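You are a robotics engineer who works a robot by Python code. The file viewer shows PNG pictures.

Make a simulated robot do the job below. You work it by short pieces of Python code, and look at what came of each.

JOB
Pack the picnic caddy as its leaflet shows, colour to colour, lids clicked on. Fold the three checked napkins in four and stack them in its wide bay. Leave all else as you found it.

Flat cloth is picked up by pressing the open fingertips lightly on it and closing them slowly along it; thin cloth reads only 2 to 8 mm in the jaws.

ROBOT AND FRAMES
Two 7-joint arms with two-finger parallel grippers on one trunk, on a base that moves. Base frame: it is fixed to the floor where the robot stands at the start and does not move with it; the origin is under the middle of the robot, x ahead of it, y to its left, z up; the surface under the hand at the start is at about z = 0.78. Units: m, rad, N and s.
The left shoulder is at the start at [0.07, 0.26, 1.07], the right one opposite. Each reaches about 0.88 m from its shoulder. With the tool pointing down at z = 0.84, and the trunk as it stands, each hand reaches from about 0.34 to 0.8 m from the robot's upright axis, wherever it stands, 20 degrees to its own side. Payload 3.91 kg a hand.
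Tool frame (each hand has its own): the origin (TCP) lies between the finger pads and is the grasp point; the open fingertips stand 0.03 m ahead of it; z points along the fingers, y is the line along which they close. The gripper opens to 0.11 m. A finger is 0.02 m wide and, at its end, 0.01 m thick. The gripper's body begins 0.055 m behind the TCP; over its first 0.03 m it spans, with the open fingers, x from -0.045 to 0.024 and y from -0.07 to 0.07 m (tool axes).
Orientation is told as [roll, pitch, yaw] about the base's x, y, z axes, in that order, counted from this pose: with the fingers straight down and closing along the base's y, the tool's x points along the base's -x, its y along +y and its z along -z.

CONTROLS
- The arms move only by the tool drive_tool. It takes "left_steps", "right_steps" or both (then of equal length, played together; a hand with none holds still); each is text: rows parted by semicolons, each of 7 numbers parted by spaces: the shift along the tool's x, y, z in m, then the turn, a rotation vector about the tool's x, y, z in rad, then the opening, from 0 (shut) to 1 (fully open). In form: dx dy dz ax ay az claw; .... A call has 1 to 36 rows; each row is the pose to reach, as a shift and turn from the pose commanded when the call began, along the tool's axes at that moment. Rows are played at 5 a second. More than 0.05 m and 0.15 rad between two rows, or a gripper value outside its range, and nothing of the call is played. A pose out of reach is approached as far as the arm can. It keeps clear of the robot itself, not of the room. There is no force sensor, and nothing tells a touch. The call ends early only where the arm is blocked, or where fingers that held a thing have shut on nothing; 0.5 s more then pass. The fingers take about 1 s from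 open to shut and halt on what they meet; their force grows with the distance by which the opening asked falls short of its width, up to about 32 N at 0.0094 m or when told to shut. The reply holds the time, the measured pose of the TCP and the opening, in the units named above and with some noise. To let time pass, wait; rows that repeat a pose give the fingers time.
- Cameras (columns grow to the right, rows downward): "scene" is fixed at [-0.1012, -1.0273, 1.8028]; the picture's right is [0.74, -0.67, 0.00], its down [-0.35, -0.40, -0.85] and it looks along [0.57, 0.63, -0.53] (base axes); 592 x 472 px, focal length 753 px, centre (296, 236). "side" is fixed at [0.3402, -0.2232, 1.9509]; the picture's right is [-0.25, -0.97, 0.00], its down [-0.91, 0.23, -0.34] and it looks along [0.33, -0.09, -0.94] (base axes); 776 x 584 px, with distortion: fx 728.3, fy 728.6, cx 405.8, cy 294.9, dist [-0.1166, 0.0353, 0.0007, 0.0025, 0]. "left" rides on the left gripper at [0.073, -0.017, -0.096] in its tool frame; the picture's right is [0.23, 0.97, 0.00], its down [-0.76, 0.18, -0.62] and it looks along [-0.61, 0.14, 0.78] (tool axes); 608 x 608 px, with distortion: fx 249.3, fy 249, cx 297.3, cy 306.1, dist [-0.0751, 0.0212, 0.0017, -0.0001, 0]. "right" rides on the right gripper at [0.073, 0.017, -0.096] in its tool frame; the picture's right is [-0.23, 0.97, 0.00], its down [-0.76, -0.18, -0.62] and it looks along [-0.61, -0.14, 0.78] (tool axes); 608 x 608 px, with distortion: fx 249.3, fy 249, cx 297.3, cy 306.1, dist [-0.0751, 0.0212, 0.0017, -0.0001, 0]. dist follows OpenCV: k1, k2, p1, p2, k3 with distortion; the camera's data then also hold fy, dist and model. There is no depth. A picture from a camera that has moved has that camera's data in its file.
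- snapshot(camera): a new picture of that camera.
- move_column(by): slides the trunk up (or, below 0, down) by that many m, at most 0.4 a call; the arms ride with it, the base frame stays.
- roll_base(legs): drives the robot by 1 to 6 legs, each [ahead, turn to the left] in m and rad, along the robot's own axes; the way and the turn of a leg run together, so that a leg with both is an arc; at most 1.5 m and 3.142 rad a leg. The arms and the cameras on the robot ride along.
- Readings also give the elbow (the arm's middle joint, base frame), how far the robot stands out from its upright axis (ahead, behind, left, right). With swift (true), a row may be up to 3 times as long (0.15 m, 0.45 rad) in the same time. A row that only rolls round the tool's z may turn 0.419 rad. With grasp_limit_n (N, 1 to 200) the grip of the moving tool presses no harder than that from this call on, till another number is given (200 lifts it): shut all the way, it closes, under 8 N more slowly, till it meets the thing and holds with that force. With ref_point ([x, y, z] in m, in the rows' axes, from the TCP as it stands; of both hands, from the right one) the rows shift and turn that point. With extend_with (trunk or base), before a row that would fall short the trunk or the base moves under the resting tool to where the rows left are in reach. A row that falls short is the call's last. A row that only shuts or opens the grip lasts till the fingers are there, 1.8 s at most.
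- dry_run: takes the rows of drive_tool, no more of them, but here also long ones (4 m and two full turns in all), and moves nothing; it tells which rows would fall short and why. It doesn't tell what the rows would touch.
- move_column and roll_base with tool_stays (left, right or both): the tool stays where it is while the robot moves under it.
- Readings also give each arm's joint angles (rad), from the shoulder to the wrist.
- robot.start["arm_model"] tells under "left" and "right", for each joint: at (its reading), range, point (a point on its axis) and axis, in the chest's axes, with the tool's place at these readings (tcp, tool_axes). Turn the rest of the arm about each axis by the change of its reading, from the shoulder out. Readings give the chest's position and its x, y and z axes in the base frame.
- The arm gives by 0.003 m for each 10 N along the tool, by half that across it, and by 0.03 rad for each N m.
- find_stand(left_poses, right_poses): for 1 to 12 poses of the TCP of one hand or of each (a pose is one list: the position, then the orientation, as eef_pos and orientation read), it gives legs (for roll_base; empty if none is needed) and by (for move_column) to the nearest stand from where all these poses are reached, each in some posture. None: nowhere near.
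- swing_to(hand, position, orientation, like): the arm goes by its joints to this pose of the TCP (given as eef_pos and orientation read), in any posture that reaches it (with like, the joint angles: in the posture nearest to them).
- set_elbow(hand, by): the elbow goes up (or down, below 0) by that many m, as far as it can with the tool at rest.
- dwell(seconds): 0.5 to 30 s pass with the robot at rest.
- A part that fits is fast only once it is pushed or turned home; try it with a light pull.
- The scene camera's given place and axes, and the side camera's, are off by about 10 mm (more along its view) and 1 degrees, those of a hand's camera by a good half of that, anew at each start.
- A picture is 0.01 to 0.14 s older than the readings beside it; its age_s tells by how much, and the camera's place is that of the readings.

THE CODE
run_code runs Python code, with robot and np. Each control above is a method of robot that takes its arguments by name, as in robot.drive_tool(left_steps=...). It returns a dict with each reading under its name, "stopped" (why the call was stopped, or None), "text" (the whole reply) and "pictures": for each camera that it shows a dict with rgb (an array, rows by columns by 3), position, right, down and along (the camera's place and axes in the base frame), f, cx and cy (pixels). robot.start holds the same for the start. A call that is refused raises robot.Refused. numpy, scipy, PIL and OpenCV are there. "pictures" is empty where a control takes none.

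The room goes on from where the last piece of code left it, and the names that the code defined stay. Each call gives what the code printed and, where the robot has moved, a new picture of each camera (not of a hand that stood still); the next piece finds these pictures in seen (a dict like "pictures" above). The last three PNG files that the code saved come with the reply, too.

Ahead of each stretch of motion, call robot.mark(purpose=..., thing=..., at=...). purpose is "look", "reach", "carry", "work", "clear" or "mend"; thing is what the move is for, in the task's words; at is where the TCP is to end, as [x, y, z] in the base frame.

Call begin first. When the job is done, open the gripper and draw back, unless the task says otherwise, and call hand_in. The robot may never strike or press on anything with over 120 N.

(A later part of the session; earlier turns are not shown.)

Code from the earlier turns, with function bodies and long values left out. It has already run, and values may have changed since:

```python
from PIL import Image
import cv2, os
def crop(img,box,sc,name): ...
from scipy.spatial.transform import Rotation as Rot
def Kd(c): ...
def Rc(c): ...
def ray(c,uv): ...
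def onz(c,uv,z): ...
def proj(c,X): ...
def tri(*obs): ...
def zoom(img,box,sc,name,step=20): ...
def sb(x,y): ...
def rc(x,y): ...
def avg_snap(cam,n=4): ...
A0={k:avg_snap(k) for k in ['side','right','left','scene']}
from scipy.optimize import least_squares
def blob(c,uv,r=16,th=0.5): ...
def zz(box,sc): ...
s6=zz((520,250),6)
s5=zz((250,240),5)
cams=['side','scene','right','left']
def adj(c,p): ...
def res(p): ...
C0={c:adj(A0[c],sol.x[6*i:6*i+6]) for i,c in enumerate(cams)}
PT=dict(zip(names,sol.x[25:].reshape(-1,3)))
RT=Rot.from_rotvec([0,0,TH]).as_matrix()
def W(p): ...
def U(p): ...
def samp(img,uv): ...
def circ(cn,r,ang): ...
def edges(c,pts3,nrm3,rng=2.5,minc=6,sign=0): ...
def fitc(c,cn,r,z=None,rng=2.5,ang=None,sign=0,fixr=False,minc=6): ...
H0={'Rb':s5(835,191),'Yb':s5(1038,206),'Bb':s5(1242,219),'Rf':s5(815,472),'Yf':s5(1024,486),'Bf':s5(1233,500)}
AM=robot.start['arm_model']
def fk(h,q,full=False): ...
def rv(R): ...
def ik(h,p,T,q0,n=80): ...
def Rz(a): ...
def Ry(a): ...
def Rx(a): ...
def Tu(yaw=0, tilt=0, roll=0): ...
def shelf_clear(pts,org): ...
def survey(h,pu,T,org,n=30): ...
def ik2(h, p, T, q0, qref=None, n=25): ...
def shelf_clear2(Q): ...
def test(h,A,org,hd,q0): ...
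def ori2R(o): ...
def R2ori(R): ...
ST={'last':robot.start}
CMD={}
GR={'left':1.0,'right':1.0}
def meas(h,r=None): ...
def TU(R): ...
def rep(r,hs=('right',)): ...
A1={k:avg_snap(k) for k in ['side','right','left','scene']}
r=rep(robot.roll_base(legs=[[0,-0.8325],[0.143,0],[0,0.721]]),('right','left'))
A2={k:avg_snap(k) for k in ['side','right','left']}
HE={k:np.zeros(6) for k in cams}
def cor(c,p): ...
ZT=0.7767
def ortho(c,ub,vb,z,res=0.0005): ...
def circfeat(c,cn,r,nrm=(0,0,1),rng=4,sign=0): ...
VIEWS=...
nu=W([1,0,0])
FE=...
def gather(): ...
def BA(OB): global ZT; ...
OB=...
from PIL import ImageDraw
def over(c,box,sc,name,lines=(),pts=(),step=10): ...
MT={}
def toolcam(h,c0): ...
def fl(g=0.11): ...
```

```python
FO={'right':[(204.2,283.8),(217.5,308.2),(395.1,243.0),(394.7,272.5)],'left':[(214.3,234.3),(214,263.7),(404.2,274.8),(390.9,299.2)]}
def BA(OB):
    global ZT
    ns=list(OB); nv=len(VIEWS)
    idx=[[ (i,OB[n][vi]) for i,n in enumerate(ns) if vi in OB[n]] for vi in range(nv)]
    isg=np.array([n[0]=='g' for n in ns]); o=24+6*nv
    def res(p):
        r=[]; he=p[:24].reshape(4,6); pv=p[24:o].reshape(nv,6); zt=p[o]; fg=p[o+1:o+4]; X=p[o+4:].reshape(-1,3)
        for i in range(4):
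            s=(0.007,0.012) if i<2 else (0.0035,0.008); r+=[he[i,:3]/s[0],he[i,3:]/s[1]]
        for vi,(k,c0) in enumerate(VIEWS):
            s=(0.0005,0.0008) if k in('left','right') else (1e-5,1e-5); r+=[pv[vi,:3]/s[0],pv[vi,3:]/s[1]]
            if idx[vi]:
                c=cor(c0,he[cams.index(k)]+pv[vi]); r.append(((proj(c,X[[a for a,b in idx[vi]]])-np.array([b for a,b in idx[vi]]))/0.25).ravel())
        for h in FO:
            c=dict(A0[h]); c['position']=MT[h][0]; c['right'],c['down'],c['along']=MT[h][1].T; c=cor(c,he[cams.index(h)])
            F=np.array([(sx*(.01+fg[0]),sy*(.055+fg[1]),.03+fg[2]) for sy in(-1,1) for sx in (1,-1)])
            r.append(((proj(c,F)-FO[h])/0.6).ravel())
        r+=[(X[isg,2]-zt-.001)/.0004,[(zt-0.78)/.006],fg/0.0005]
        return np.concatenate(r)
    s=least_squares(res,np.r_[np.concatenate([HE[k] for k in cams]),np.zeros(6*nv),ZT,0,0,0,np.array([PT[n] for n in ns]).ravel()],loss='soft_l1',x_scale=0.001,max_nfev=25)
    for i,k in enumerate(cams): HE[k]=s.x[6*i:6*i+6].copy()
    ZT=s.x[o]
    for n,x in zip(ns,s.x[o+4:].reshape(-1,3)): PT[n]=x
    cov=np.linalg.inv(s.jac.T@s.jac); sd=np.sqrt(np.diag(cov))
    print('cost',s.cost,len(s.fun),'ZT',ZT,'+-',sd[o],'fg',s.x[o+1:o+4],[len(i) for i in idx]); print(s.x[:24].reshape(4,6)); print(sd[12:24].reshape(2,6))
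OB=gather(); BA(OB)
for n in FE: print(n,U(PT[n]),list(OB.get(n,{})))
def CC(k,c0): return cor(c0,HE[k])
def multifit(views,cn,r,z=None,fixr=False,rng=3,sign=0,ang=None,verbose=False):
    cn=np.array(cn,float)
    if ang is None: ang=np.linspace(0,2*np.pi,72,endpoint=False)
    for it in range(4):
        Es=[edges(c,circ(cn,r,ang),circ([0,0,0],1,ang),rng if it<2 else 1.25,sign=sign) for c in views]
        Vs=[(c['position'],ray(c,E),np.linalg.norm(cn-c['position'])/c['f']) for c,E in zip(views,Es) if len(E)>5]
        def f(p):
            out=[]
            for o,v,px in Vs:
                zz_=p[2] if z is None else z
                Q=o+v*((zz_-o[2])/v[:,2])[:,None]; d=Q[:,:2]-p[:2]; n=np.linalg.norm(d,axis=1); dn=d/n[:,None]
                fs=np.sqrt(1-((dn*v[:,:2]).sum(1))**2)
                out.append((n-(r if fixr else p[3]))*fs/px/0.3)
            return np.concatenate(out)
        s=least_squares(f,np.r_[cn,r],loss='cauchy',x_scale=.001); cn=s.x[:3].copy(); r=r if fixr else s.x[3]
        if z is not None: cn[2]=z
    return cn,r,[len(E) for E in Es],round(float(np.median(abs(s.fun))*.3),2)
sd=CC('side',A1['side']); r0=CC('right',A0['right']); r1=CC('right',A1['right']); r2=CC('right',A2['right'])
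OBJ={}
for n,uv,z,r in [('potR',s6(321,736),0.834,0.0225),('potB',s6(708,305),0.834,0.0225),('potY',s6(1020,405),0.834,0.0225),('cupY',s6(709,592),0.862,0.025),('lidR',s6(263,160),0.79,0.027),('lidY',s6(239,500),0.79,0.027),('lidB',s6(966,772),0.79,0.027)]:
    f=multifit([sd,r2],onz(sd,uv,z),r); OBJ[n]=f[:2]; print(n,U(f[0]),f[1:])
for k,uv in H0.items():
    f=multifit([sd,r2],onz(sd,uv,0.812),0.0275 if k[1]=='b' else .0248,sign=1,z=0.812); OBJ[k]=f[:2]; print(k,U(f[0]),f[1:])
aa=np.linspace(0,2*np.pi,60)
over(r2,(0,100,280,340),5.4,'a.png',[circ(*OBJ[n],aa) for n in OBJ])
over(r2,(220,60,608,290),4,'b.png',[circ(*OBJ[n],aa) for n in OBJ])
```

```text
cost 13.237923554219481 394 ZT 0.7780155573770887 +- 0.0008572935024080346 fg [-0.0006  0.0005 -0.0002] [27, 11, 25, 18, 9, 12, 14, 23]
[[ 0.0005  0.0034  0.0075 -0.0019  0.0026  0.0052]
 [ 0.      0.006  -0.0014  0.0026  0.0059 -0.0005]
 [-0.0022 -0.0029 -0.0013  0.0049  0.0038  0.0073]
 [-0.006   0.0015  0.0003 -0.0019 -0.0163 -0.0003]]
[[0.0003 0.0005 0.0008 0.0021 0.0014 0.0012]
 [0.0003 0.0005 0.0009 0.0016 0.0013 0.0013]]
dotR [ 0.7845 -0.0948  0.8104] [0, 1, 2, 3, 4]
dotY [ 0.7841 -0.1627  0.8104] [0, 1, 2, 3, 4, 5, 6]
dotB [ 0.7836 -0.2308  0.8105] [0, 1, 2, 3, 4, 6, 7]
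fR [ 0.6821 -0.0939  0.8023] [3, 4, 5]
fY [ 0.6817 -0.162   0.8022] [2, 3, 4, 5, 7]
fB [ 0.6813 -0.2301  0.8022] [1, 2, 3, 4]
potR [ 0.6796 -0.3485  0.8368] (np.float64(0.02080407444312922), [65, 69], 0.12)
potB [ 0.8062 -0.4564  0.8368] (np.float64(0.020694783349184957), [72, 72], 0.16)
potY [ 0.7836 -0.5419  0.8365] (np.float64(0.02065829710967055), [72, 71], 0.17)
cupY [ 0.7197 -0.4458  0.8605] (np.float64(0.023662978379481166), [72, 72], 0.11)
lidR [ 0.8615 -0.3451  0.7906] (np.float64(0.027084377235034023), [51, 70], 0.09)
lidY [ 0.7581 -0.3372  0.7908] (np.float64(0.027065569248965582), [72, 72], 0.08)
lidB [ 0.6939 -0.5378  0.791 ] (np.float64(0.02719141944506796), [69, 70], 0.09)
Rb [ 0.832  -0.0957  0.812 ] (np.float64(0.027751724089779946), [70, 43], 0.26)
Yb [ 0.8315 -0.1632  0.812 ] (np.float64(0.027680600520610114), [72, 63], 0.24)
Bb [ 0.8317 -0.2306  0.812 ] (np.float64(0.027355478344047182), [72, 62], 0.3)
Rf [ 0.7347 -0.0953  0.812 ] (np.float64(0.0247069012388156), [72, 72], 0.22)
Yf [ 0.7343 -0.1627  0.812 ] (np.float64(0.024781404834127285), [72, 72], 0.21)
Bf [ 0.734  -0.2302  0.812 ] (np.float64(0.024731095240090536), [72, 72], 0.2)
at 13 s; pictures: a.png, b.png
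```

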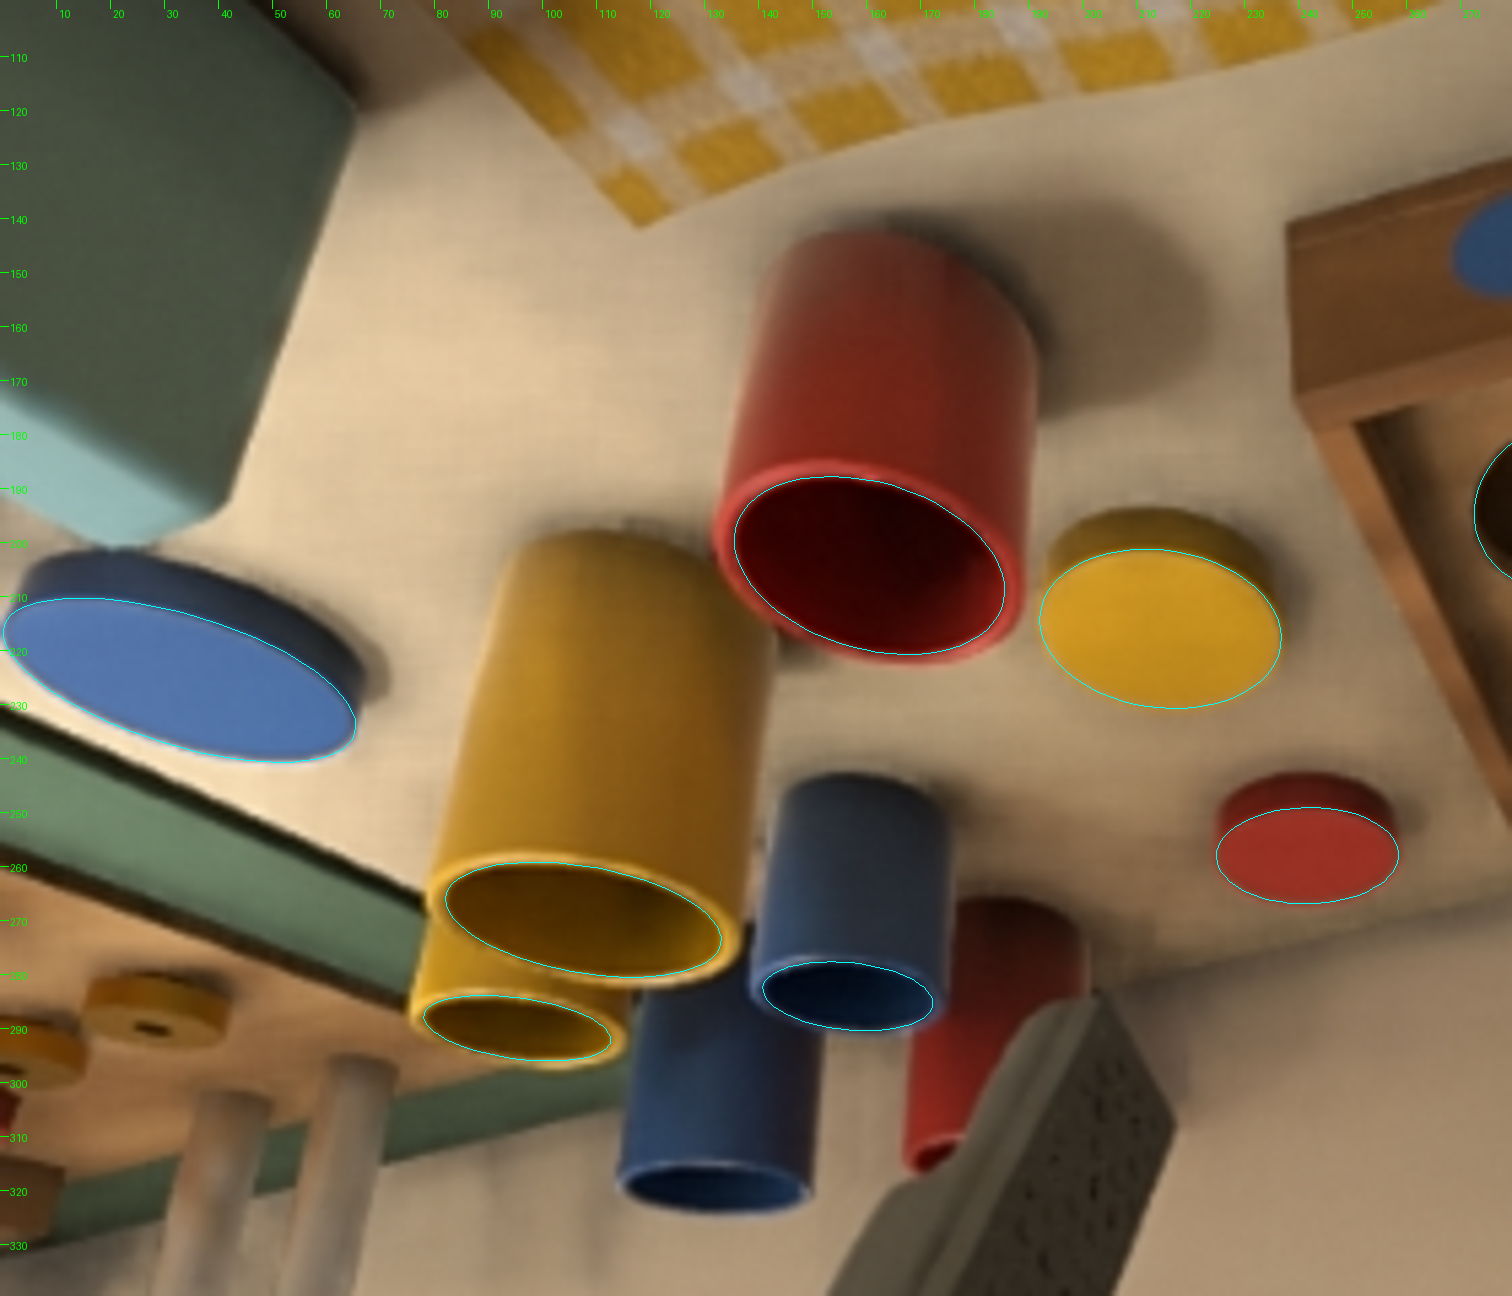

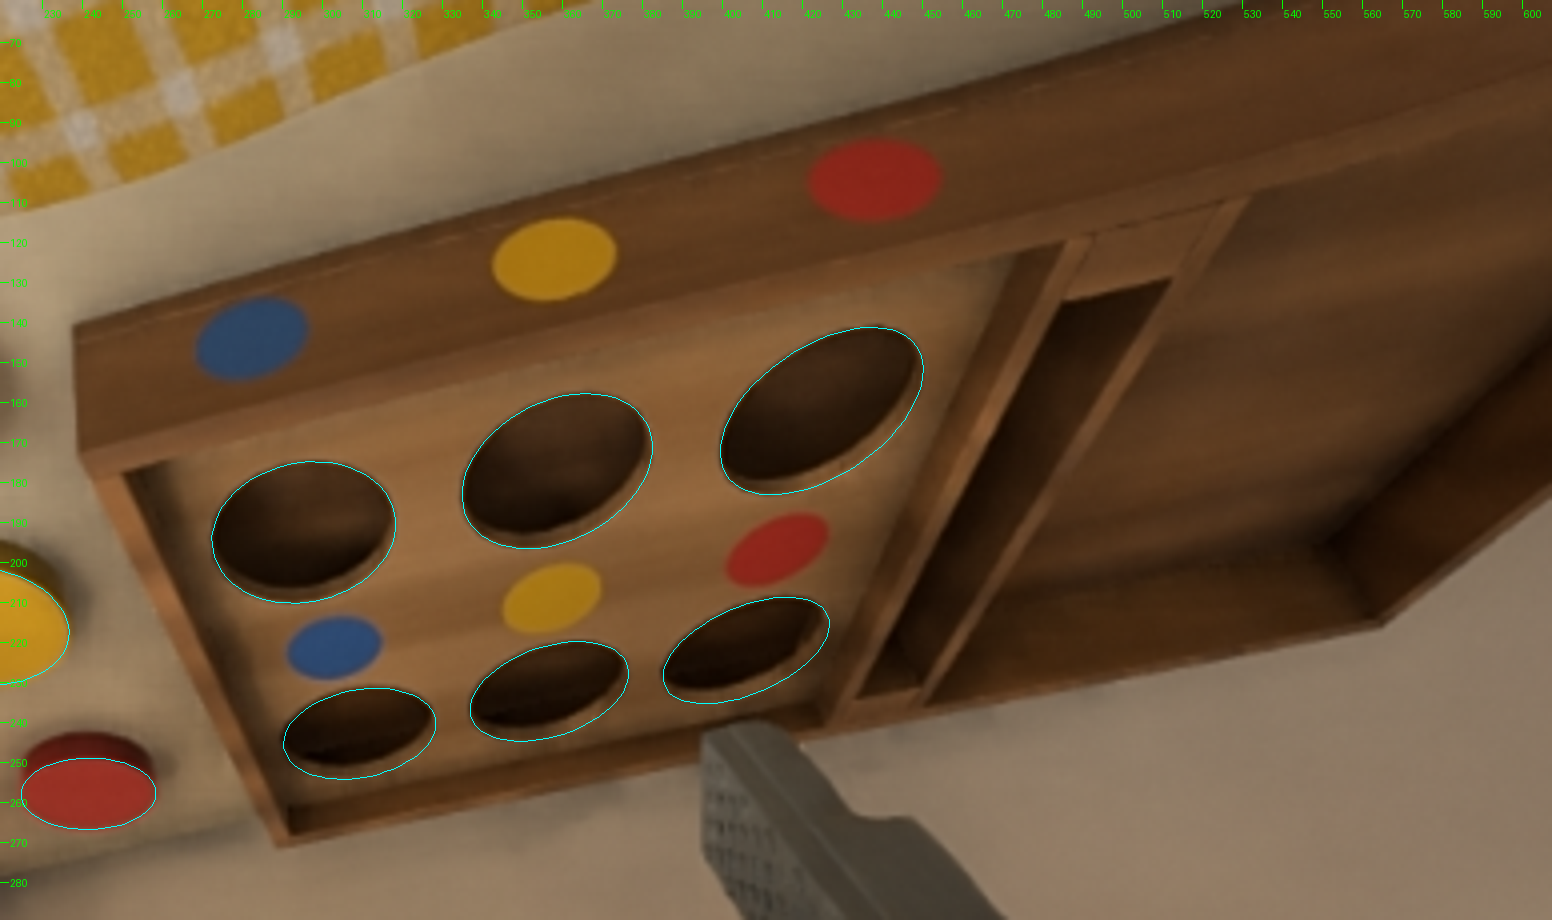

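```python
for k,uv in H0.items():
    f=multifit([sd],onz(sd,uv,0.810),0.0275 if k[1]=='b' else .0248,sign=1,z=0.810); OBJ[k]=f[:2]; print(k,U(f[0]),f[1:])
def seg(a,b,n=20,m=0.0): return np.array(a)+np.linspace(m,1-m,n)[:,None]*(np.array(b)-np.array(a))
def linefit(model,p0,use,rng=3,fixed={},iters=4):
    p=np.array(p0,float)
    for it in range(iters):
        S=model(p); D=[]
        for c,ids in use:
            for i in ids:
                m=(0.12,0.88)
                if isinstance(i,tuple): i,m=i[0],i[1:]
                a,b=S[i]; X=a+np.linspace(m[0],m[1],16)[:,None]*(b-a); nn=np.cross(b-a,a-c['position']); nn/=np.linalg.norm(nn)
                E=edges(c,X,np.tile(nn,(16,1)),rng if it<2 else 1.5,minc=3)
                if len(E): D.append((c,i,ray(c,E)))
        def f(p):
            S=model(p); out=[]
            for c,i,v in D:
                a,b=S[i]; nn=np.cross(b-a,a-c['position']); nn/=np.linalg.norm(nn); out.append(v@nn*c['f']/0.3)
            out.append([(p[k]-x)/s for k,(x,s) in fixed.items()])
            return np.concatenate(out)
        s=least_squares(f,p,loss='cauchy',x_scale=.001); p=s.x
    return p,round(float(np.median(abs(s.fun))*.3),2)
def rect(p,z):
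    u,v,yaw,L,Wd=p[:5]; R=Rz(yaw)
    return [W(np.array([u,v,z])+R@np.array([a*L/2,b*Wd/2,0])) for a,b in((-1,-1),(1,-1),(1,1),(-1,1))]
def slotm(p):
    c=rect(p,p[5]); return [(c[i],c[(i+1)%4]) for i in range(4)]
b4=zz((220,60),4)
print([U(tri((sd,a),(r2,b))[0]) for a,b in ((s5(609,536),b4(1174,276)),(s5(682,539),b4(1061,301)),(s5(715,99),b4(856,698)))])
ps,e=linefit(slotm,[0.7795,-0.042,-0.006,0.153,0.0235,0.824],[(sd,[0,1,2,3]),(r2,[0,1,2,3]),(r1,[0,2,3])],rng=2); print('slot',ps,e)
def packm(p):
    t=rect(p,p[5]); b=rect(p,p[6]); return [(t[i],t[(i+1)%4]) for i in range(4)]+[(b[i],b[(i+1)%4]) for i in range(4)]+[(b[i],t[i]) for i in range(4)]
pp,e=linefit(packm,[0.546,-0.409,0.035,0.148,0.02,0.859,0.778],[(sd,[0,1,2,6,10]),(r0,[0,1,2,6,10,3]),(r2,[10,(2,.1,.3),(6,.1,.25)])],rng=3,fixed={6:(0.779,0.0005)}); print('pack',pp,e)
L=lambda S:[seg(a,b) for a,b in S]
over(r0,(160,90,260,275),6,'a.png',L(packm(pp)))
over(sd,(580,395,650,525),8,'b.png',L(packm(pp)))
over(r2,(400,90,560,260),6,'c.png',L(slotm(ps)))
```

```text
Rb [ 0.8336 -0.0954  0.81  ] (np.float64(0.02724002804241518), [72], 0.18)
Yb [ 0.8331 -0.163   0.81  ] (np.float64(0.02727123347286433), [72], 0.17)
Bb [ 0.8328 -0.2308  0.81  ] (np.float64(0.027329308022313644), [72], 0.11)
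Rf [ 0.7359 -0.0945  0.81  ] (np.float64(0.02449690712778845), [72], 0.12)
Yf [ 0.7355 -0.1623  0.81  ] (np.float64(0.024560969005877162), [72], 0.08)
Bf [ 0.7352 -0.2302  0.81  ] (np.float64(0.024645935682883896), [72], 0.1)
[array([ 0.706 , -0.03  ,  0.8234]), array([ 0.7067, -0.0531,  0.8223]), array([ 0.8596, -0.053 ,  0.8215])]
slot [ 0.783  -0.0417 -0.0068  0.1531  0.0239  0.8227] 0.08
pack [ 0.546  -0.41    0.0426  0.1488  0.0195  0.862   0.7794] 0.13
at 13 s; pictures: a.png, b.png, c.png
```

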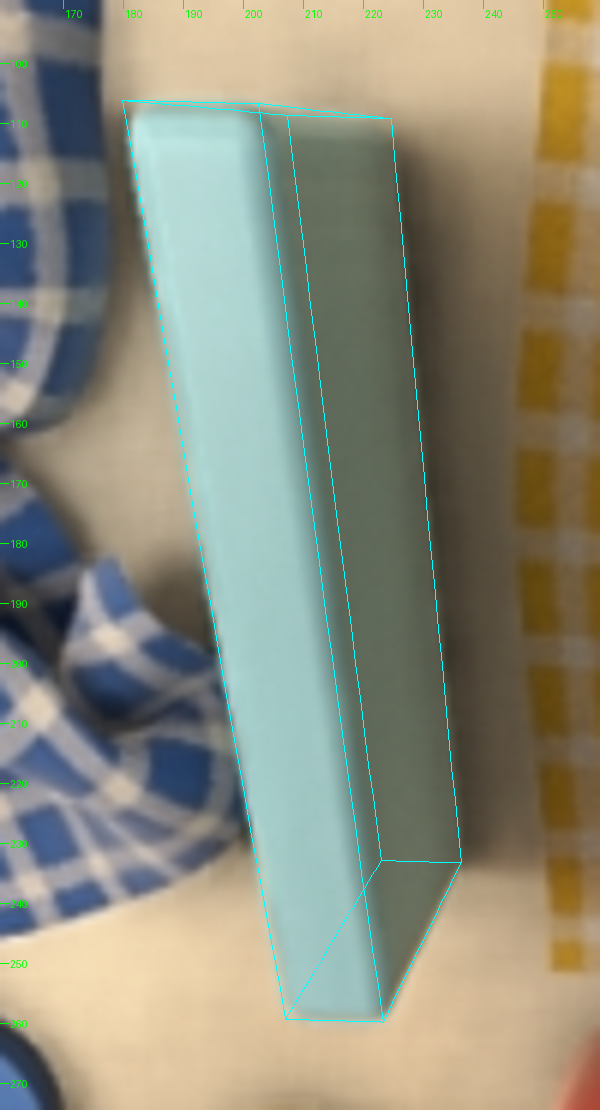

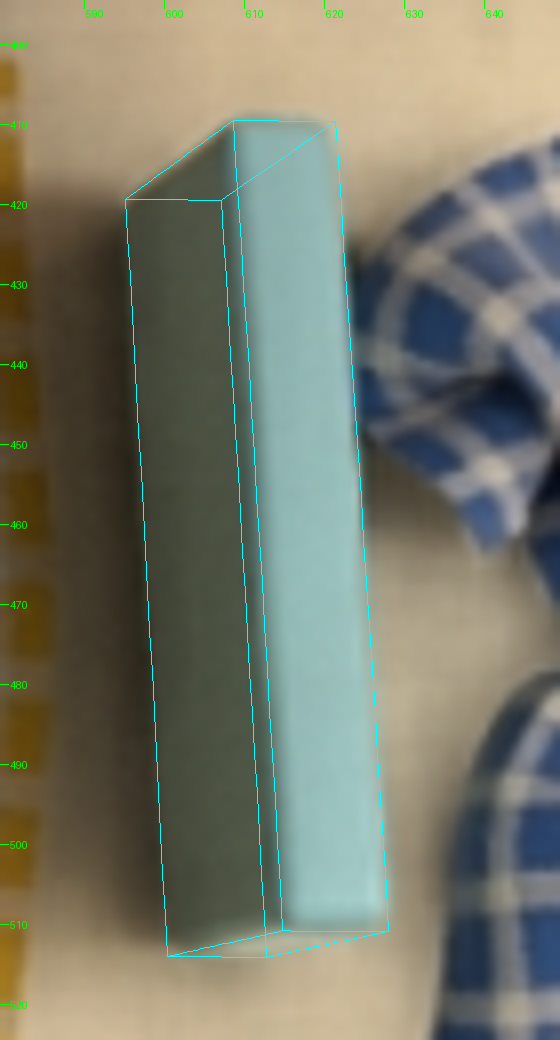

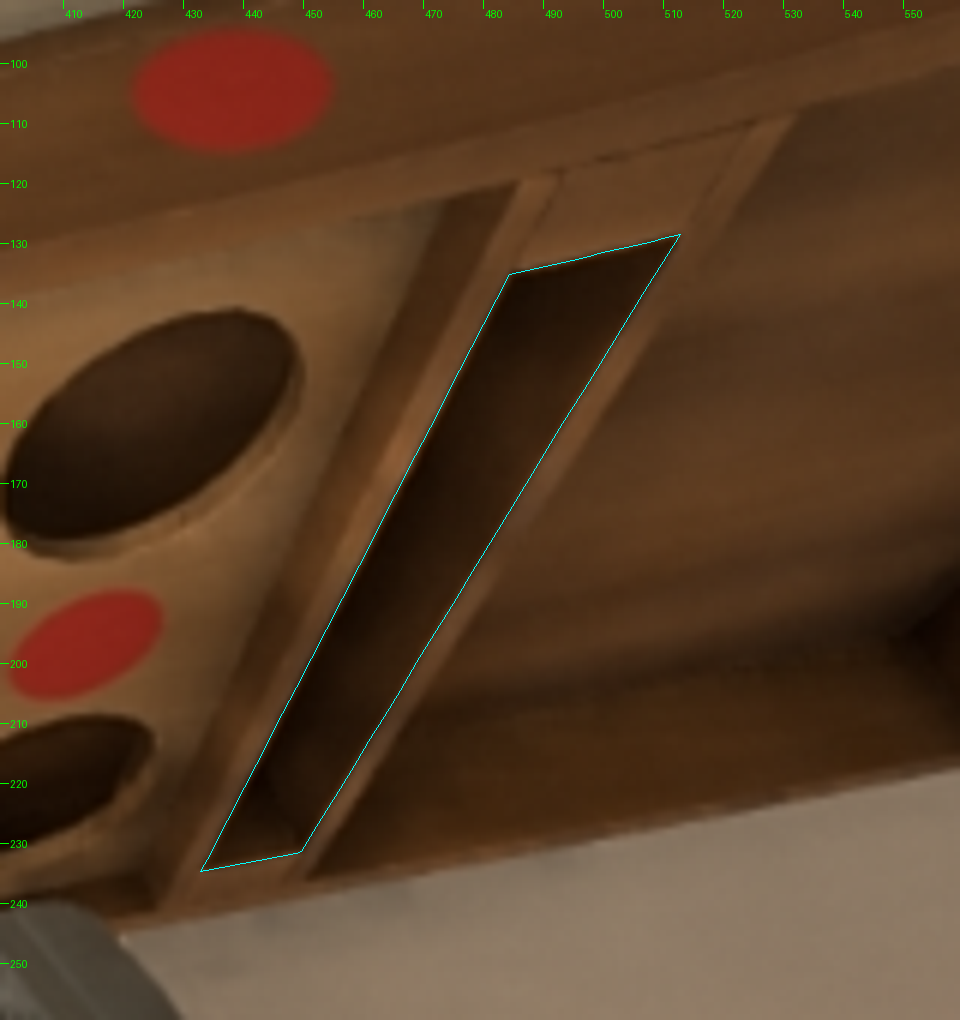

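```python
def setcmd(h):
    CMD[h]=meas(h)
def path(h,wps,start=None):
    """wps: list of dict(p=uvz, T=axes in caddy frame, g=opening m, v=max step, r=corner radius, n=rows to hold). returns list of (p,R,g) in base frame"""
    p0,Rr,g0=start or (CMD[h][0],CMD[h][1],GR[h])
    K=[(np.array(p0),Rr,g0,0,0,0)]
    for w in wps:
        K.append((W(w['p']) if 'p' in w else K[-1][0], RT@w['T'] if 'T' in w else K[-1][1], w['g']/0.11 if 'g' in w else K[-1][2], w.get('v',0.04), w.get('r',0), w.get('n',0)))
    # dense polyline in 7+ dims with rounded corners
    out=[]; i=0
    while i<len(K)-1:
        j=i+1
        while j<len(K)-1 and K[j][4]>0: j+=1
        Ks=K[i:j+1]; Rref=Ks[0][1]
        V=[np.r_[k[0],rv(k[1]@Rref.T),k[2]] for k in Ks]; D=[V[0]]; Sv=[Ks[1][3]]
        for m in range(1,len(V)):
            if m<len(V)-1:
                la=np.linalg.norm((V[m]-V[m-1])[:3])+1e-9; lb=np.linalg.norm((V[m+1]-V[m])[:3])+1e-9; r=Ks[m][4]
                a=V[m]+(V[m-1]-V[m])*min(r/la,0.5 if m>1 else 0.95); b=V[m]+(V[m+1]-V[m])*min(r/lb,0.5 if m<len(V)-2 else 0.95)
                s0=D[-1]
                for t in np.linspace(0,1,21)[1:]: D.append(s0+(a-s0)*t); Sv.append(Ks[m][3])
                for t in np.linspace(0,1,13)[1:]: D.append((1-t)**2*a+2*t*(1-t)*V[m]+t*t*b); Sv.append(Ks[m][3]*(1-t)+Ks[m+1][3]*t)
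            else:
                s0=D[-1]
                for t in np.linspace(0,1,21)[1:]: D.append(s0+(V[m]-s0)*t); Sv.append(Ks[m][3])
        D=np.array(D); Sv=np.array(Sv); dd=np.diff(D,axis=0)
        dl=np.linalg.norm(dd[:,:3],axis=1); cum=np.cumsum(dl); Lt=cum[-1]
        vv=np.minimum(Sv[1:],np.maximum(0.006,np.sqrt(2*0.018*np.minimum(cum-dl/2,Lt-cum+dl/2).clip(0))))
        dt=np.maximum.reduce([dl/vv,np.linalg.norm(dd[:,3:6],axis=1)/0.11,abs(dd[:,6])/0.25])+1e-9
        tt=np.r_[0,np.cumsum(dt)]; n=max(1,int(np.ceil(tt[-1]-1e-3)),Ks[-1][5])
        for t in np.linspace(0,tt[-1],n+1)[1:]:
            x=np.array([np.interp(t,tt,D[:,k]) for k in range(7)]); out.append((x[:3],Rot.from_rotvec(x[3:6]).as_matrix()@Rref,float(np.clip(x[6],0,1))))
        i=j
    return out
def rows(h,P):
    p0,R=CMD[h]; return '; '.join(' '.join('%.5f'%x for x in np.r_[(p-p0)@R,rv(R.T@Q),g]) for p,Q,g in P)
def stretch(P,n,h):
    if len(P)==n: return P
    A=[(CMD[h][0],CMD[h][1],GR[h])]+P; out=[]
    for t in np.linspace(0,len(P),n+1)[1:]:
        i=min(int(t),len(P)-1); f=t-i; a,b=A[i],A[i+1]
        out.append((a[0]+(b[0]-a[0])*f,Rot.from_rotvec(f*rv(b[1]@a[1].T)).as_matrix()@a[1],a[2]+(b[2]-a[2])*f))
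    return out
def play(PP,quiet=False,**kw):
    n=max(len(P) for P in PP.values()); PP={h:stretch(P,n,h) for h,P in PP.items()}
    k=int(np.ceil(n/36)); cuts=np.linspace(0,n,k+1).round().astype(int)
    for a,b in zip(cuts[:-1],cuts[1:]):
        r=robot.drive_tool(**{h+'_steps':rows(h,P[a:b]) for h,P in PP.items()},**kw)
        for h,P in PP.items(): CMD[h]=(P[b-1][0],P[b-1][1]); GR[h]=P[b-1][2]
        ST['last']=r
        if r['stopped']: break
    if not quiet or r['stopped']: rep(r,tuple(PP))
    if r['stopped']:
        print(r['text'][:600])
        for h in PP: setcmd(h)
        raise RuntimeError('stopped: %s'%r['stopped'])
    return r
def go(h,*wps,**kw): return play({h:path(h,wps)},**kw)
def chk(h,P,verbose=False):
    r=ST['last']; Rch=np.array(r['chest axes']).T; Rch=Rot.from_matrix(Rch).as_matrix(); o=np.array(r['chest position']); q=np.array(r[h+'_joint angles']); lo,hi=np.array(AM[h]['range']).T
    mm=9;sc=9;ez=9;bad=[]
    for i,(p,Q,g) in enumerate(P):
        q,ok=ik2(h,(p-o)@Rch,Rch.T@Q,q,n=3); X=U(fk(h,q,True)[2]@Rch.T+o)
        if not ok: bad.append(i)
        mm=min(mm,np.minimum(q-lo,hi-q).min()); sc=min(sc,shelf_clear2(X)); ez=min(ez,X[3][2])
        if verbose: print(i,U(p),q.round(2),X[3])
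    print('rows',len(P),'bad',bad,'margin %.2f shelf %.3f elbow z %.2f'%(mm,sc,ez)); return not bad
setcmd('right'); setcmd('left')
Tp=Tu(2.44,25)
P_=path('right',[dict(p=(0.548,-0.410,0.93),T=Tp,g=0.055,r=0.04),dict(p=(0.541,-0.4102,0.858),v=0.02)])
if chk('right',P_,True):
    robot.mark(purpose='reach',thing='cool pack',at=W((0.541,-0.4102,0.858)).tolist())
    play({'right':P_})
    B0=avg_snap('right',2)
    over(CC('right',B0),(100,0,500,420),2.5,'a.png',L(packm(pp)))
```

```text
0 [ 0.6366 -0.2422  0.972 ] [ 0.15  0.36 -0.37  2.29  0.25 -1.84  0.42] [ 0.3499 -0.4147  0.9595]
1 [ 0.6232 -0.2675  0.9657] [ 0.08  0.37 -0.31  2.32  0.33 -1.83  0.29] [ 0.3269 -0.4257  0.9569]
2 [ 0.6058 -0.3004  0.9575] [-0.01  0.37 -0.23  2.36  0.46 -1.82  0.1 ] [ 0.2974 -0.4356  0.9547]
3 [ 0.5885 -0.3333  0.9492] [-0.09  0.37 -0.14  2.38  0.61 -1.82 -0.12] [ 0.2704 -0.4405  0.9536]
4 [ 0.5711 -0.3662  0.941 ] [-0.16  0.34 -0.04  2.4   0.76 -1.83 -0.36] [ 0.2474 -0.4395  0.9524]
5 [ 0.5555 -0.395   0.9291] [-0.2   0.29  0.07  2.38  0.88 -1.84 -0.6 ] [ 0.2288 -0.4295  0.9494]
6 [ 0.5469 -0.408   0.9079] [-0.21  0.2   0.16  2.34  0.94 -1.8  -0.8 ] [ 0.2159 -0.399   0.9416]
7 [ 0.5439 -0.4101  0.888 ] [-0.2   0.1   0.24  2.29  0.96 -1.75 -0.94] [ 0.2119 -0.3631  0.9353]
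8 [ 0.5421 -0.4102  0.8691] [-0.17 -0.    0.32  2.24  0.98 -1.7  -1.09] [ 0.2142 -0.3263  0.9318]
9 [ 0.541  -0.4102  0.858 ] [-0.14 -0.07  0.38  2.21  0.99 -1.67 -1.2 ] [ 0.219  -0.303   0.9313]
rows 10 bad [] margin 0.12 shelf 0.121 elbow z 0.93
t 16.1 stopped None chest [ 0.1257 -0.0698  1.3101] base [0.0971, -0.1067, -0.115]
  right uvz [ 0.5713 -0.3654  0.9408] yaw/tilt/roll [ 1.92 26.87 -0.17] gap 0.0592 q [-0.014, 0.771, -0.597, 2.409, 1.34, -1.782, -0.286] elb [ 0.317  -0.5532  1.026 ] ('err', array([0.0303, 0.0448, 0.0828]))
at 16 s; pictures: scene, right, side, a.png
```

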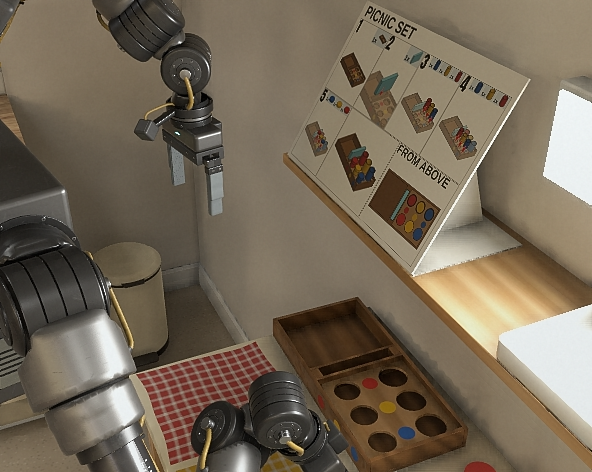

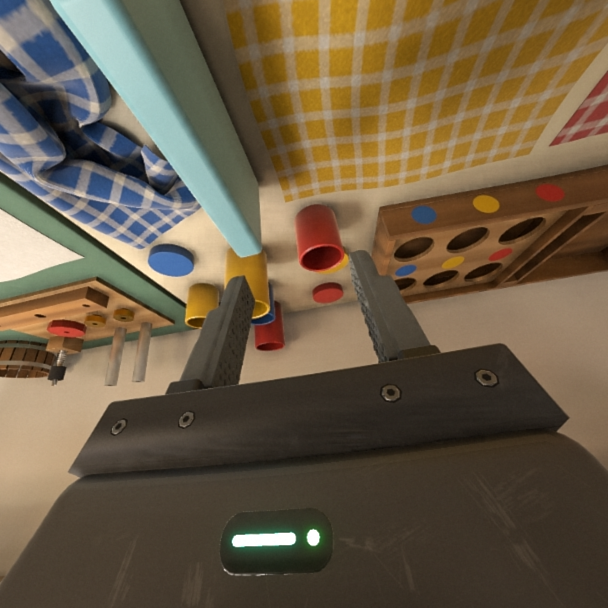

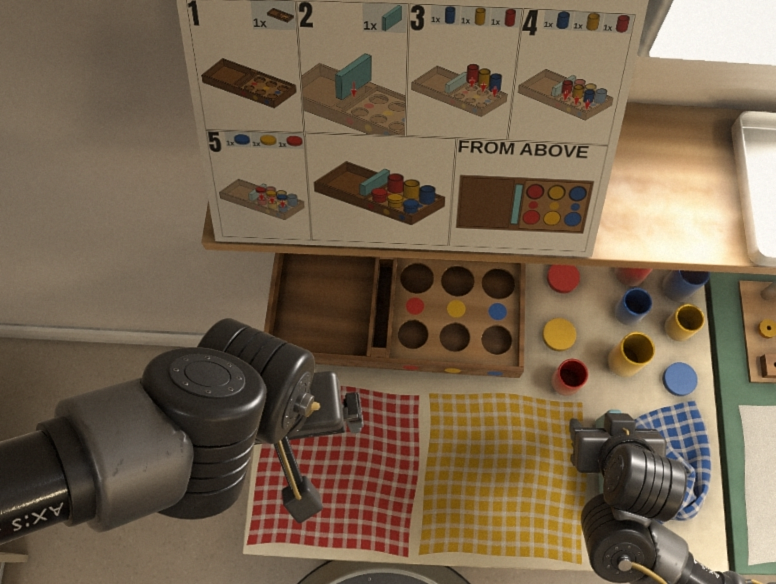

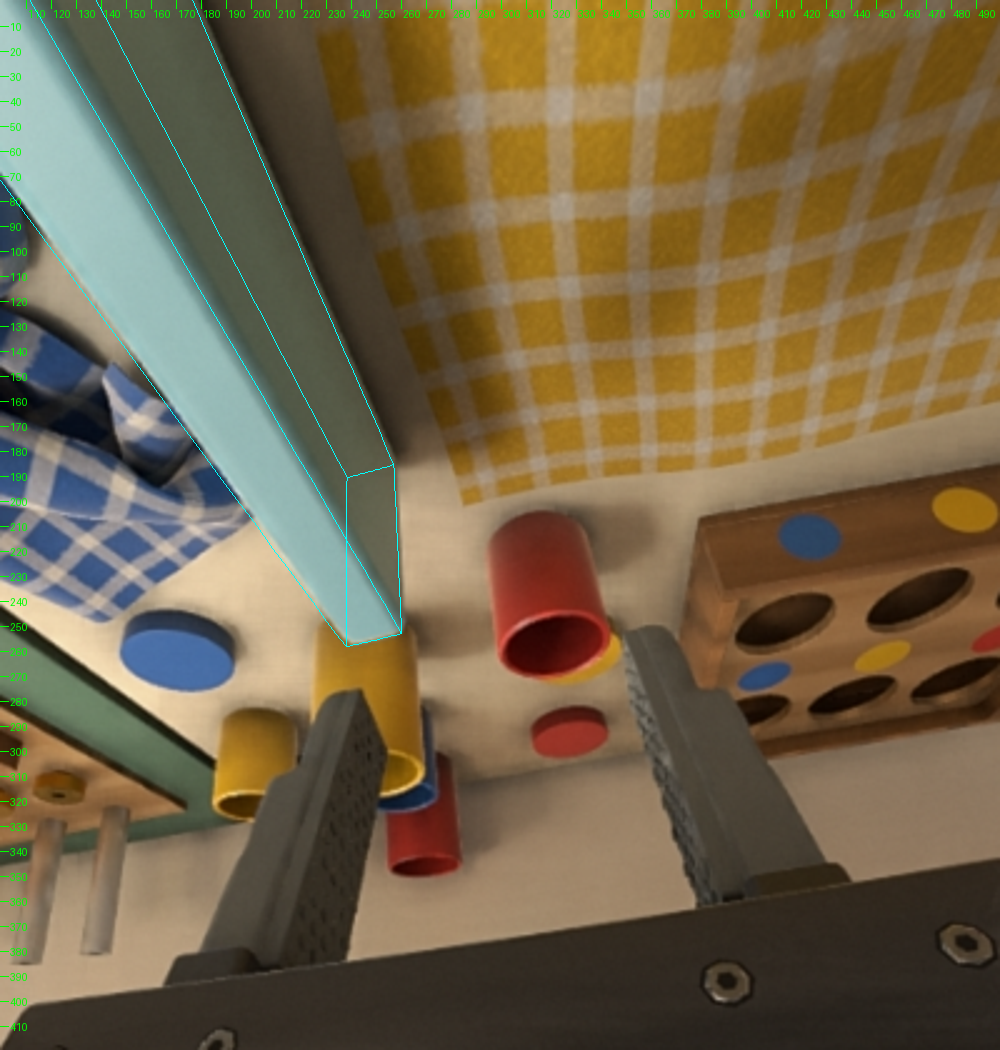

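```python
r=ST['last']; print(r['text']); print([k for k in r])
```

```text
clock: 16.1
left_eef_pos: [0.4823, -0.1458, 1.2478]
left_orientation: [0.0, 0.002, -0.117]
left_finger_gap: 0.11
left_joint angles: [2.609, -0.051, -2.155, 1.995, -0.557, 0.712, -2.601]
left_elbow: [0.395, 0.075, 1.626]
right_eef_pos: [0.4266, -0.5272, 0.9408]
right_orientation: [-0.003, -0.469, -0.288]
right_finger_gap: 0.0592
right_joint angles: [-0.014, 0.771, -0.597, 2.409, 1.34, -1.782, -0.286]
right_elbow: [0.126, -0.625, 1.026]
right hand out of reach, approached as far as the arm can: row 6 (row 6: the arm would meet the robot's body; short by 0.035 m and 0.017 rad)
right joints allow a turn about the tool's z of: [3.316, 0.0]
trunk travel left (down, up): [-0.82, 0.12]
robot x, y, heading: [0.0971, -0.1067, -0.115]
stands out: [0.44, 0.28, 0.33, 0.59]
chest position: [0.0972, -0.1059, 1.3101]
chest axes: [[0.993, -0.118, -0.0011], [0.118, 0.993, -0.0003], [0.0011, 0.0002, 1.0]]
['stopped', 'text', 'clock', 'left_eef_pos', 'left_orientation', 'left_finger_gap', 'left_joint angles', 'left_elbow', 'right_eef_pos', 'right_orientation', 'right_finger_gap', 'right_joint angles', 'right_elbow', 'right hand out of reach, approached as far as the arm can', "right joints allow a turn about the tool's z of", 'trunk travel left (down, up)', 'robot x, y, heading', 'stands out', 'chest position', 'chest axes', 'pictures']
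at 16 s; pictures: none, as the robot has not moved
```

```python
setcmd('right'); GR['right']=0.0592/0.11
def dry(PP):
    n=max(len(P) for P in PP.values()); PP={h:stretch(P,n,h) for h,P in PP.items()}
    st=int(np.ceil(n/36))
    r=robot.dry_run(**{h+'_steps':rows(h,P[::-1][::st][::-1]) for h,P in PP.items()}); print('dry(%d):'%n,r['text']); return 'every row is in reach' in r['text']
for tilt in (25,15,8):
  for wp in ([(0.565,-0.410,0.903)],[(0.59,-0.408,0.903)]):
    P_=path('right',[dict(p=p,T=Tu(2.44,tilt),g=0.055,r=0.01) for p in wp]+[dict(p=(0.541,-0.4102,0.858),v=0.02)])
    print(tilt,wp); dry({'right':P_})
```

```text
25 [(0.565, -0.41, 0.903)]
dry(6): right hand would fall short: row 2, 3, 4, 5, 6 (row 2: the arm would meet the robot's body; short by 0.024 m and 0.017 rad; another posture of the arm reaches the last pose; with extend_with the robot looks for a place from which the rows are in reach)
25 [(0.59, -0.408, 0.903)]
dry(7): right hand would fall short: row 1, 2, 3, 4, 5, 6, 7 (row 1: the arm would meet the robot's body; short by 0.009 m and 0.0 rad; another posture of the arm reaches the last pose; with extend_with the robot looks for a place from which the rows are in reach)
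15 [(0.565, -0.41, 0.903)]
dry(6): right hand would fall short: row 1, 2, 3, 4, 5, 6 (row 1: the arm would meet the robot's body; short by 0.01 m and 0.035 rad; another posture of the arm reaches the last pose; with extend_with the robot looks for a place from which the rows are in reach)
15 [(0.59, -0.408, 0.903)]
dry(7): right hand would fall short: row 1, 2, 3, 4, 5, 6, 7 (row 1: the arm would meet the robot's body; short by 0.01 m and 0.035 rad; another posture of the arm reaches the last pose; with extend_with the robot looks for a place from which the rows are in reach)
8 [(0.565, -0.41, 0.903)]
dry(7): right hand would fall short: row 1, 2, 3, 4, 5, 6, 7 (row 1: the arm would meet the robot's body; short by 0.01 m and 0.052 rad; another posture of the arm reaches the last pose; with extend_with the robot looks for a place from which the rows are in reach)
8 [(0.59, -0.408, 0.903)]
dry(7): right hand would fall short: row 1, 2, 3, 4, 5, 6, 7 (row 1: the arm would meet the robot's body; short by 0.012 m and 0.07 rad; another posture of the arm reaches the last pose; with extend_with the robot looks for a place from which the rows are in reach)
at 16 s; pictures: scene, side
```

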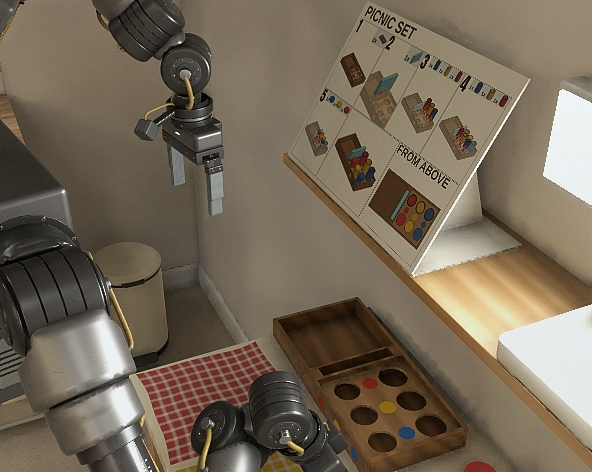

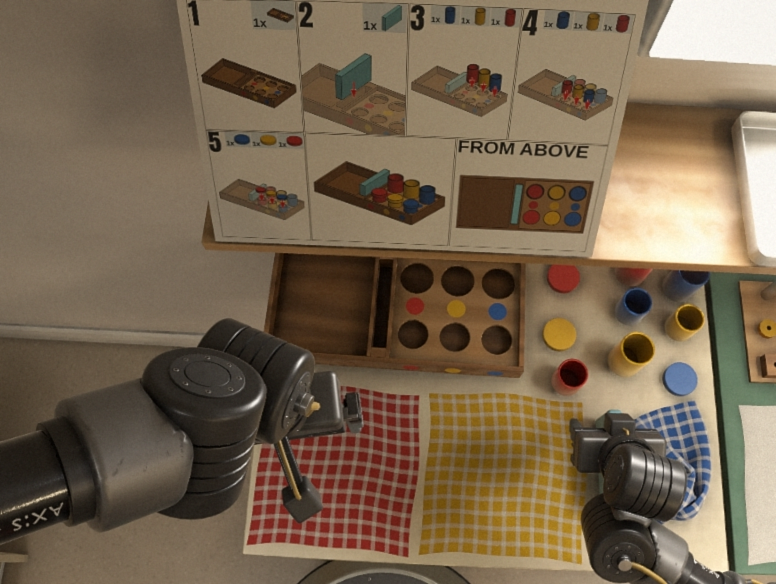

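```python
def camgap(h,q):
    p,T,pts,ax=fk(h,q,True); c=p+T@MT[h][0]
    a,b=pts[3],pts[4]; t=np.clip((c-a)@(b-a)/((b-a)@(b-a)),0,1)
    return np.linalg.norm(c-pts[4]),np.linalg.norm(c-(a+t*(b-a)))
print(camgap('right',[0.18, 0.346, -0.394, 2.267, 0.201, -1.848, 0.478]),camgap('right',ST['last']['right_joint angles']))
for q in ([0.15,0.36,-0.37,2.29,0.25,-1.84,0.42],[0.08,0.37,-0.31,2.32,0.33,-1.83,0.29],[-0.01,0.37,-0.23,2.36,0.46,-1.82,0.1],[-0.14,-0.07,0.38,2.21,0.99,-1.67,-1.2]): print(camgap('right',q))
def manifold(h,pu,T,org,Rch,q0,n=14,ds=0.12):
    p=(W(pu)-org)@Rch; Q=Rch.T@RT@T; q,ok=ik(h,p,Q,q0); out=[]
    if not ok: return out
    for sgn in (1,-1):
        qq=q.copy(); Np=None; o=[]
        for i in range(n):
            a,B,pts,ax=fk(h,qq,True); N=np.linalg.svd(np.r_[np.cross(ax,a-pts).T,0.3*ax.T])[2][-1]
            if Np is None: N*=sgn*np.sign(N[1]+1e-9)
            elif N@Np<0: N=-N
            Np=N; q2,ok=ik(h,p,Q,qq+ds*N)
            if not ok or np.linalg.norm(q2-qq)<0.03: break
            qq=q2; o.append(qq)
        out=o[::-1]+[q] if sgn==1 else out+o
    return out
r=ST['last']; Rch=Rot.from_matrix(np.array(r['chest axes']).T).as_matrix(); o=np.array(r['chest position'])
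for dz in (0,0.06,0.11):
  for tilt in (25,35):
    for z in (0.858,0.91):
        M=manifold('right',(0.541,-0.41,z),Tu(2.4,tilt),o+[0,0,dz],Rch,[-0.1,0.3,0,2.2,0.9,-1.7,-.6])
        print(dz,tilt,z,' '.join('%.2f:%.3f'%(q[1],camgap('right',q)[1]) for q in M[::3]), M[len(M)//2].round(2) if M else '')
```

```text
(np.float64(0.0903979874105859), np.float64(0.0903979874105859)) (np.float64(0.07882384502068479), np.float64(0.07882384502068479))
(np.float64(0.08864863605008796), np.float64(0.08864863605008796))
(np.float64(0.0846687161963294), np.float64(0.0846687161963294))
(np.float64(0.07997531313728724), np.float64(0.07997531313728724))
(np.float64(0.11176349554999393), np.float64(0.1091367042075588))
0 25 0.858 0.18:0.103 0.06:0.106 -0.09:0.109 -0.22:0.110 -0.32:0.108 [-0.12 -0.13  0.46  2.21  0.87 -1.67 -1.18]
0 25 0.91 0.55:0.083 0.41:0.083 0.23:0.083 0.06:0.084 -0.10:0.086 -0.24:0.088 -0.36:0.088 [-0.16  0.    0.39  2.35  0.67 -1.82 -0.82]
0 35 0.858 -0.28:0.141 -0.38:0.146 [ 0.16 -0.35  0.85  2.21  1.27 -1.64 -2.03]
0 35 0.91 0.14:0.105 -0.03:0.110 -0.19:0.114 -0.33:0.117 [-0.07 -0.19  0.54  2.37  0.97 -1.71 -1.37]
0.06 25 0.858 -0.33:0.159 -0.38:0.156 [ 0.25 -0.37  0.96  2.    1.25 -1.47 -2.11]
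0.06 25 0.91 0.11:0.107 -0.04:0.112 -0.17:0.115 -0.28:0.114 -0.37:0.111 [-0.07 -0.21  0.56  2.19  0.8  -1.64 -1.23]
0.06 35 0.858 -0.32:0.179 -0.35:0.177 -0.38:0.172 [ 0.83 -0.36  1.91  2.02  0.95 -1.48 -2.7 ]
0.06 35 0.91 -0.32:0.147 [ 0.2  -0.35  0.89  2.18  1.36 -1.63 -2.16]
0.11 25 0.858 -0.16:0.191 -0.26:0.187 -0.35:0.181 [ 0.93 -0.29  2.06  1.86  0.81 -1.2  -2.71]
0.11 25 0.91 -0.32:0.157 -0.36:0.155 [ 0.22 -0.35  0.91  2.    1.3  -1.49 -2.11]
0.11 35 0.858 -0.11:0.185 -0.17:0.181 -0.22:0.175 -0.26:0.168 -0.30:0.159 -0.32:0.150 [ 0.98 -0.25  2.38  1.88  0.11 -1.37 -2.33]
0.11 35 0.91 -0.33:0.179 -0.36:0.176 -0.38:0.173 [ 0.8  -0.36  1.83  2.02  1.1  -1.49 -2.79]
at 16 s; pictures: none, as the robot has not moved
```

```python
for tilt in (25,30):
  for wp in ([(0.565,-0.366,0.903),(0.55,-0.41,0.90)],[(0.55,-0.37,0.903),(0.545,-0.41,0.90)]):
    P_=path('right',[dict(p=p,T=Tu(2.44,tilt),g=0.055,r=0.01,v=0.015) for p in wp]+[dict(p=(0.541,-0.4102,0.858),v=0.02)])
    print(tilt,wp); dry({'right':P_})
q0=np.array(r['right_joint angles'])
M=manifold('right',U(CMD['right'][0]),RT.T@CMD['right'][1],o,Rch,q0,n=20)
for q in M[::2]: print(q.round(2),round(camgap('right',q)[1],4),(fk('right',q,True)[2][3]).round(3))
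M=manifold('right',(0.545,-0.41,0.905),Tu(2.4,25),o,Rch,[-0.1,0.3,0,2.2,0.9,-1.7,-.6])
for q1 in M[:10:3]:
    print('to',q1.round(2))
    for s in (.25,.5,.75):
        q=q0+(q1-q0)*s; p,T=fk('right',q); print('   ',U(Rch@p+o),TU(Rch@T),round(camgap('right',q)[1],4))
```

```text
25 [(0.565, -0.366, 0.903), (0.55, -0.41, 0.9)]
dry(9): right hand would fall short: row 5 (row 5: the arm would meet the robot's body; short by 0.013 m and 0.0 rad; another posture of the arm reaches the last pose; with extend_with the robot looks for a place from which the rows are in reach)
25 [(0.55, -0.37, 0.903), (0.545, -0.41, 0.9)]
dry(8): every row is in reach
30 [(0.565, -0.366, 0.903), (0.55, -0.41, 0.9)]
dry(9): every row is in reach
30 [(0.55, -0.37, 0.903), (0.545, -0.41, 0.9)]
dry(8): every row is in reach
[ 0.05  0.83 -0.73  2.41  1.45 -1.77 -0.28] 0.0795 [ 0.107 -0.526 -0.268]
[-0.01  0.77 -0.6   2.41  1.34 -1.78 -0.29] 0.0788 [ 0.091 -0.511 -0.284]
[-0.08  0.68 -0.44  2.4   1.2  -1.8  -0.3 ] 0.0779 [ 0.074 -0.486 -0.305]
[-0.12  0.57 -0.29  2.4   1.05 -1.81 -0.32] 0.077 [ 0.059 -0.456 -0.325]
[-0.15  0.45 -0.16  2.4   0.9  -1.82 -0.34] 0.0762 [ 0.049 -0.42  -0.343]
[-0.16  0.33 -0.02  2.4   0.75 -1.83 -0.37] 0.0754 [ 0.044 -0.381 -0.359]
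[-0.15  0.2   0.1   2.39  0.59 -1.83 -0.39] 0.0748 [ 0.046 -0.339 -0.371]
[-0.12  0.08  0.23  2.39  0.43 -1.84 -0.42] 0.0746 [ 0.053 -0.296 -0.378]
[-0.08 -0.04  0.36  2.39  0.28 -1.84 -0.44] 0.0748 [ 0.067 -0.254 -0.38 ]
[-0.03 -0.16  0.49  2.39  0.12 -1.85 -0.47] 0.0752 [ 0.085 -0.215 -0.377]
[ 0.04 -0.26  0.63  2.39 -0.03 -1.85 -0.5 ] 0.076 [ 0.108 -0.18  -0.369]
[ 0.12 -0.35  0.77  2.39 -0.17 -1.85 -0.52] 0.0767 [ 0.134 -0.15  -0.358]
to [-0.21  0.52 -0.19  2.33  1.45 -1.79 -0.82]
    [ 0.57   -0.3722  0.9347] [ 2.34 26.87  0.21] 0.0795
    [ 0.5653 -0.382   0.9264] [ 2.56 26.53  0.36] 0.0805
    [ 0.5571 -0.3948  0.9165] [ 2.56 25.92  0.29] 0.0819
to [-0.23  0.39 -0.04  2.33  1.26 -1.8  -0.83]
    [ 0.5736 -0.3679  0.9373] [ 2.64 27.45  0.44] 0.0794
    [ 0.5706 -0.3768  0.9301] [ 2.91 27.34  0.63] 0.0803
    [ 0.5615 -0.3913  0.9193] [ 2.8  26.55  0.46] 0.0817
to [-0.22  0.22  0.15  2.33  1.   -1.8  -0.83]
    [ 0.5803 -0.3617  0.9425] [ 3.07 28.53  0.76] 0.0793
    [ 0.5805 -0.37    0.9377] [ 3.37 28.89  0.93] 0.0801
    [ 0.5696 -0.3874  0.9253] [ 3.07 27.76  0.57] 0.0818
to [-0.17  0.05  0.33  2.33  0.75 -1.8  -0.84]
    [ 0.5894 -0.3561  0.9503] [ 3.47 30.02  0.99] 0.0792
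    [ 0.5936 -0.3654  0.9493] [ 3.73 30.99  0.97] 0.08
    [ 0.5801 -0.3865  0.9342] [ 3.21 29.37  0.39] 0.0822
at 16 s; pictures: scene, side
```

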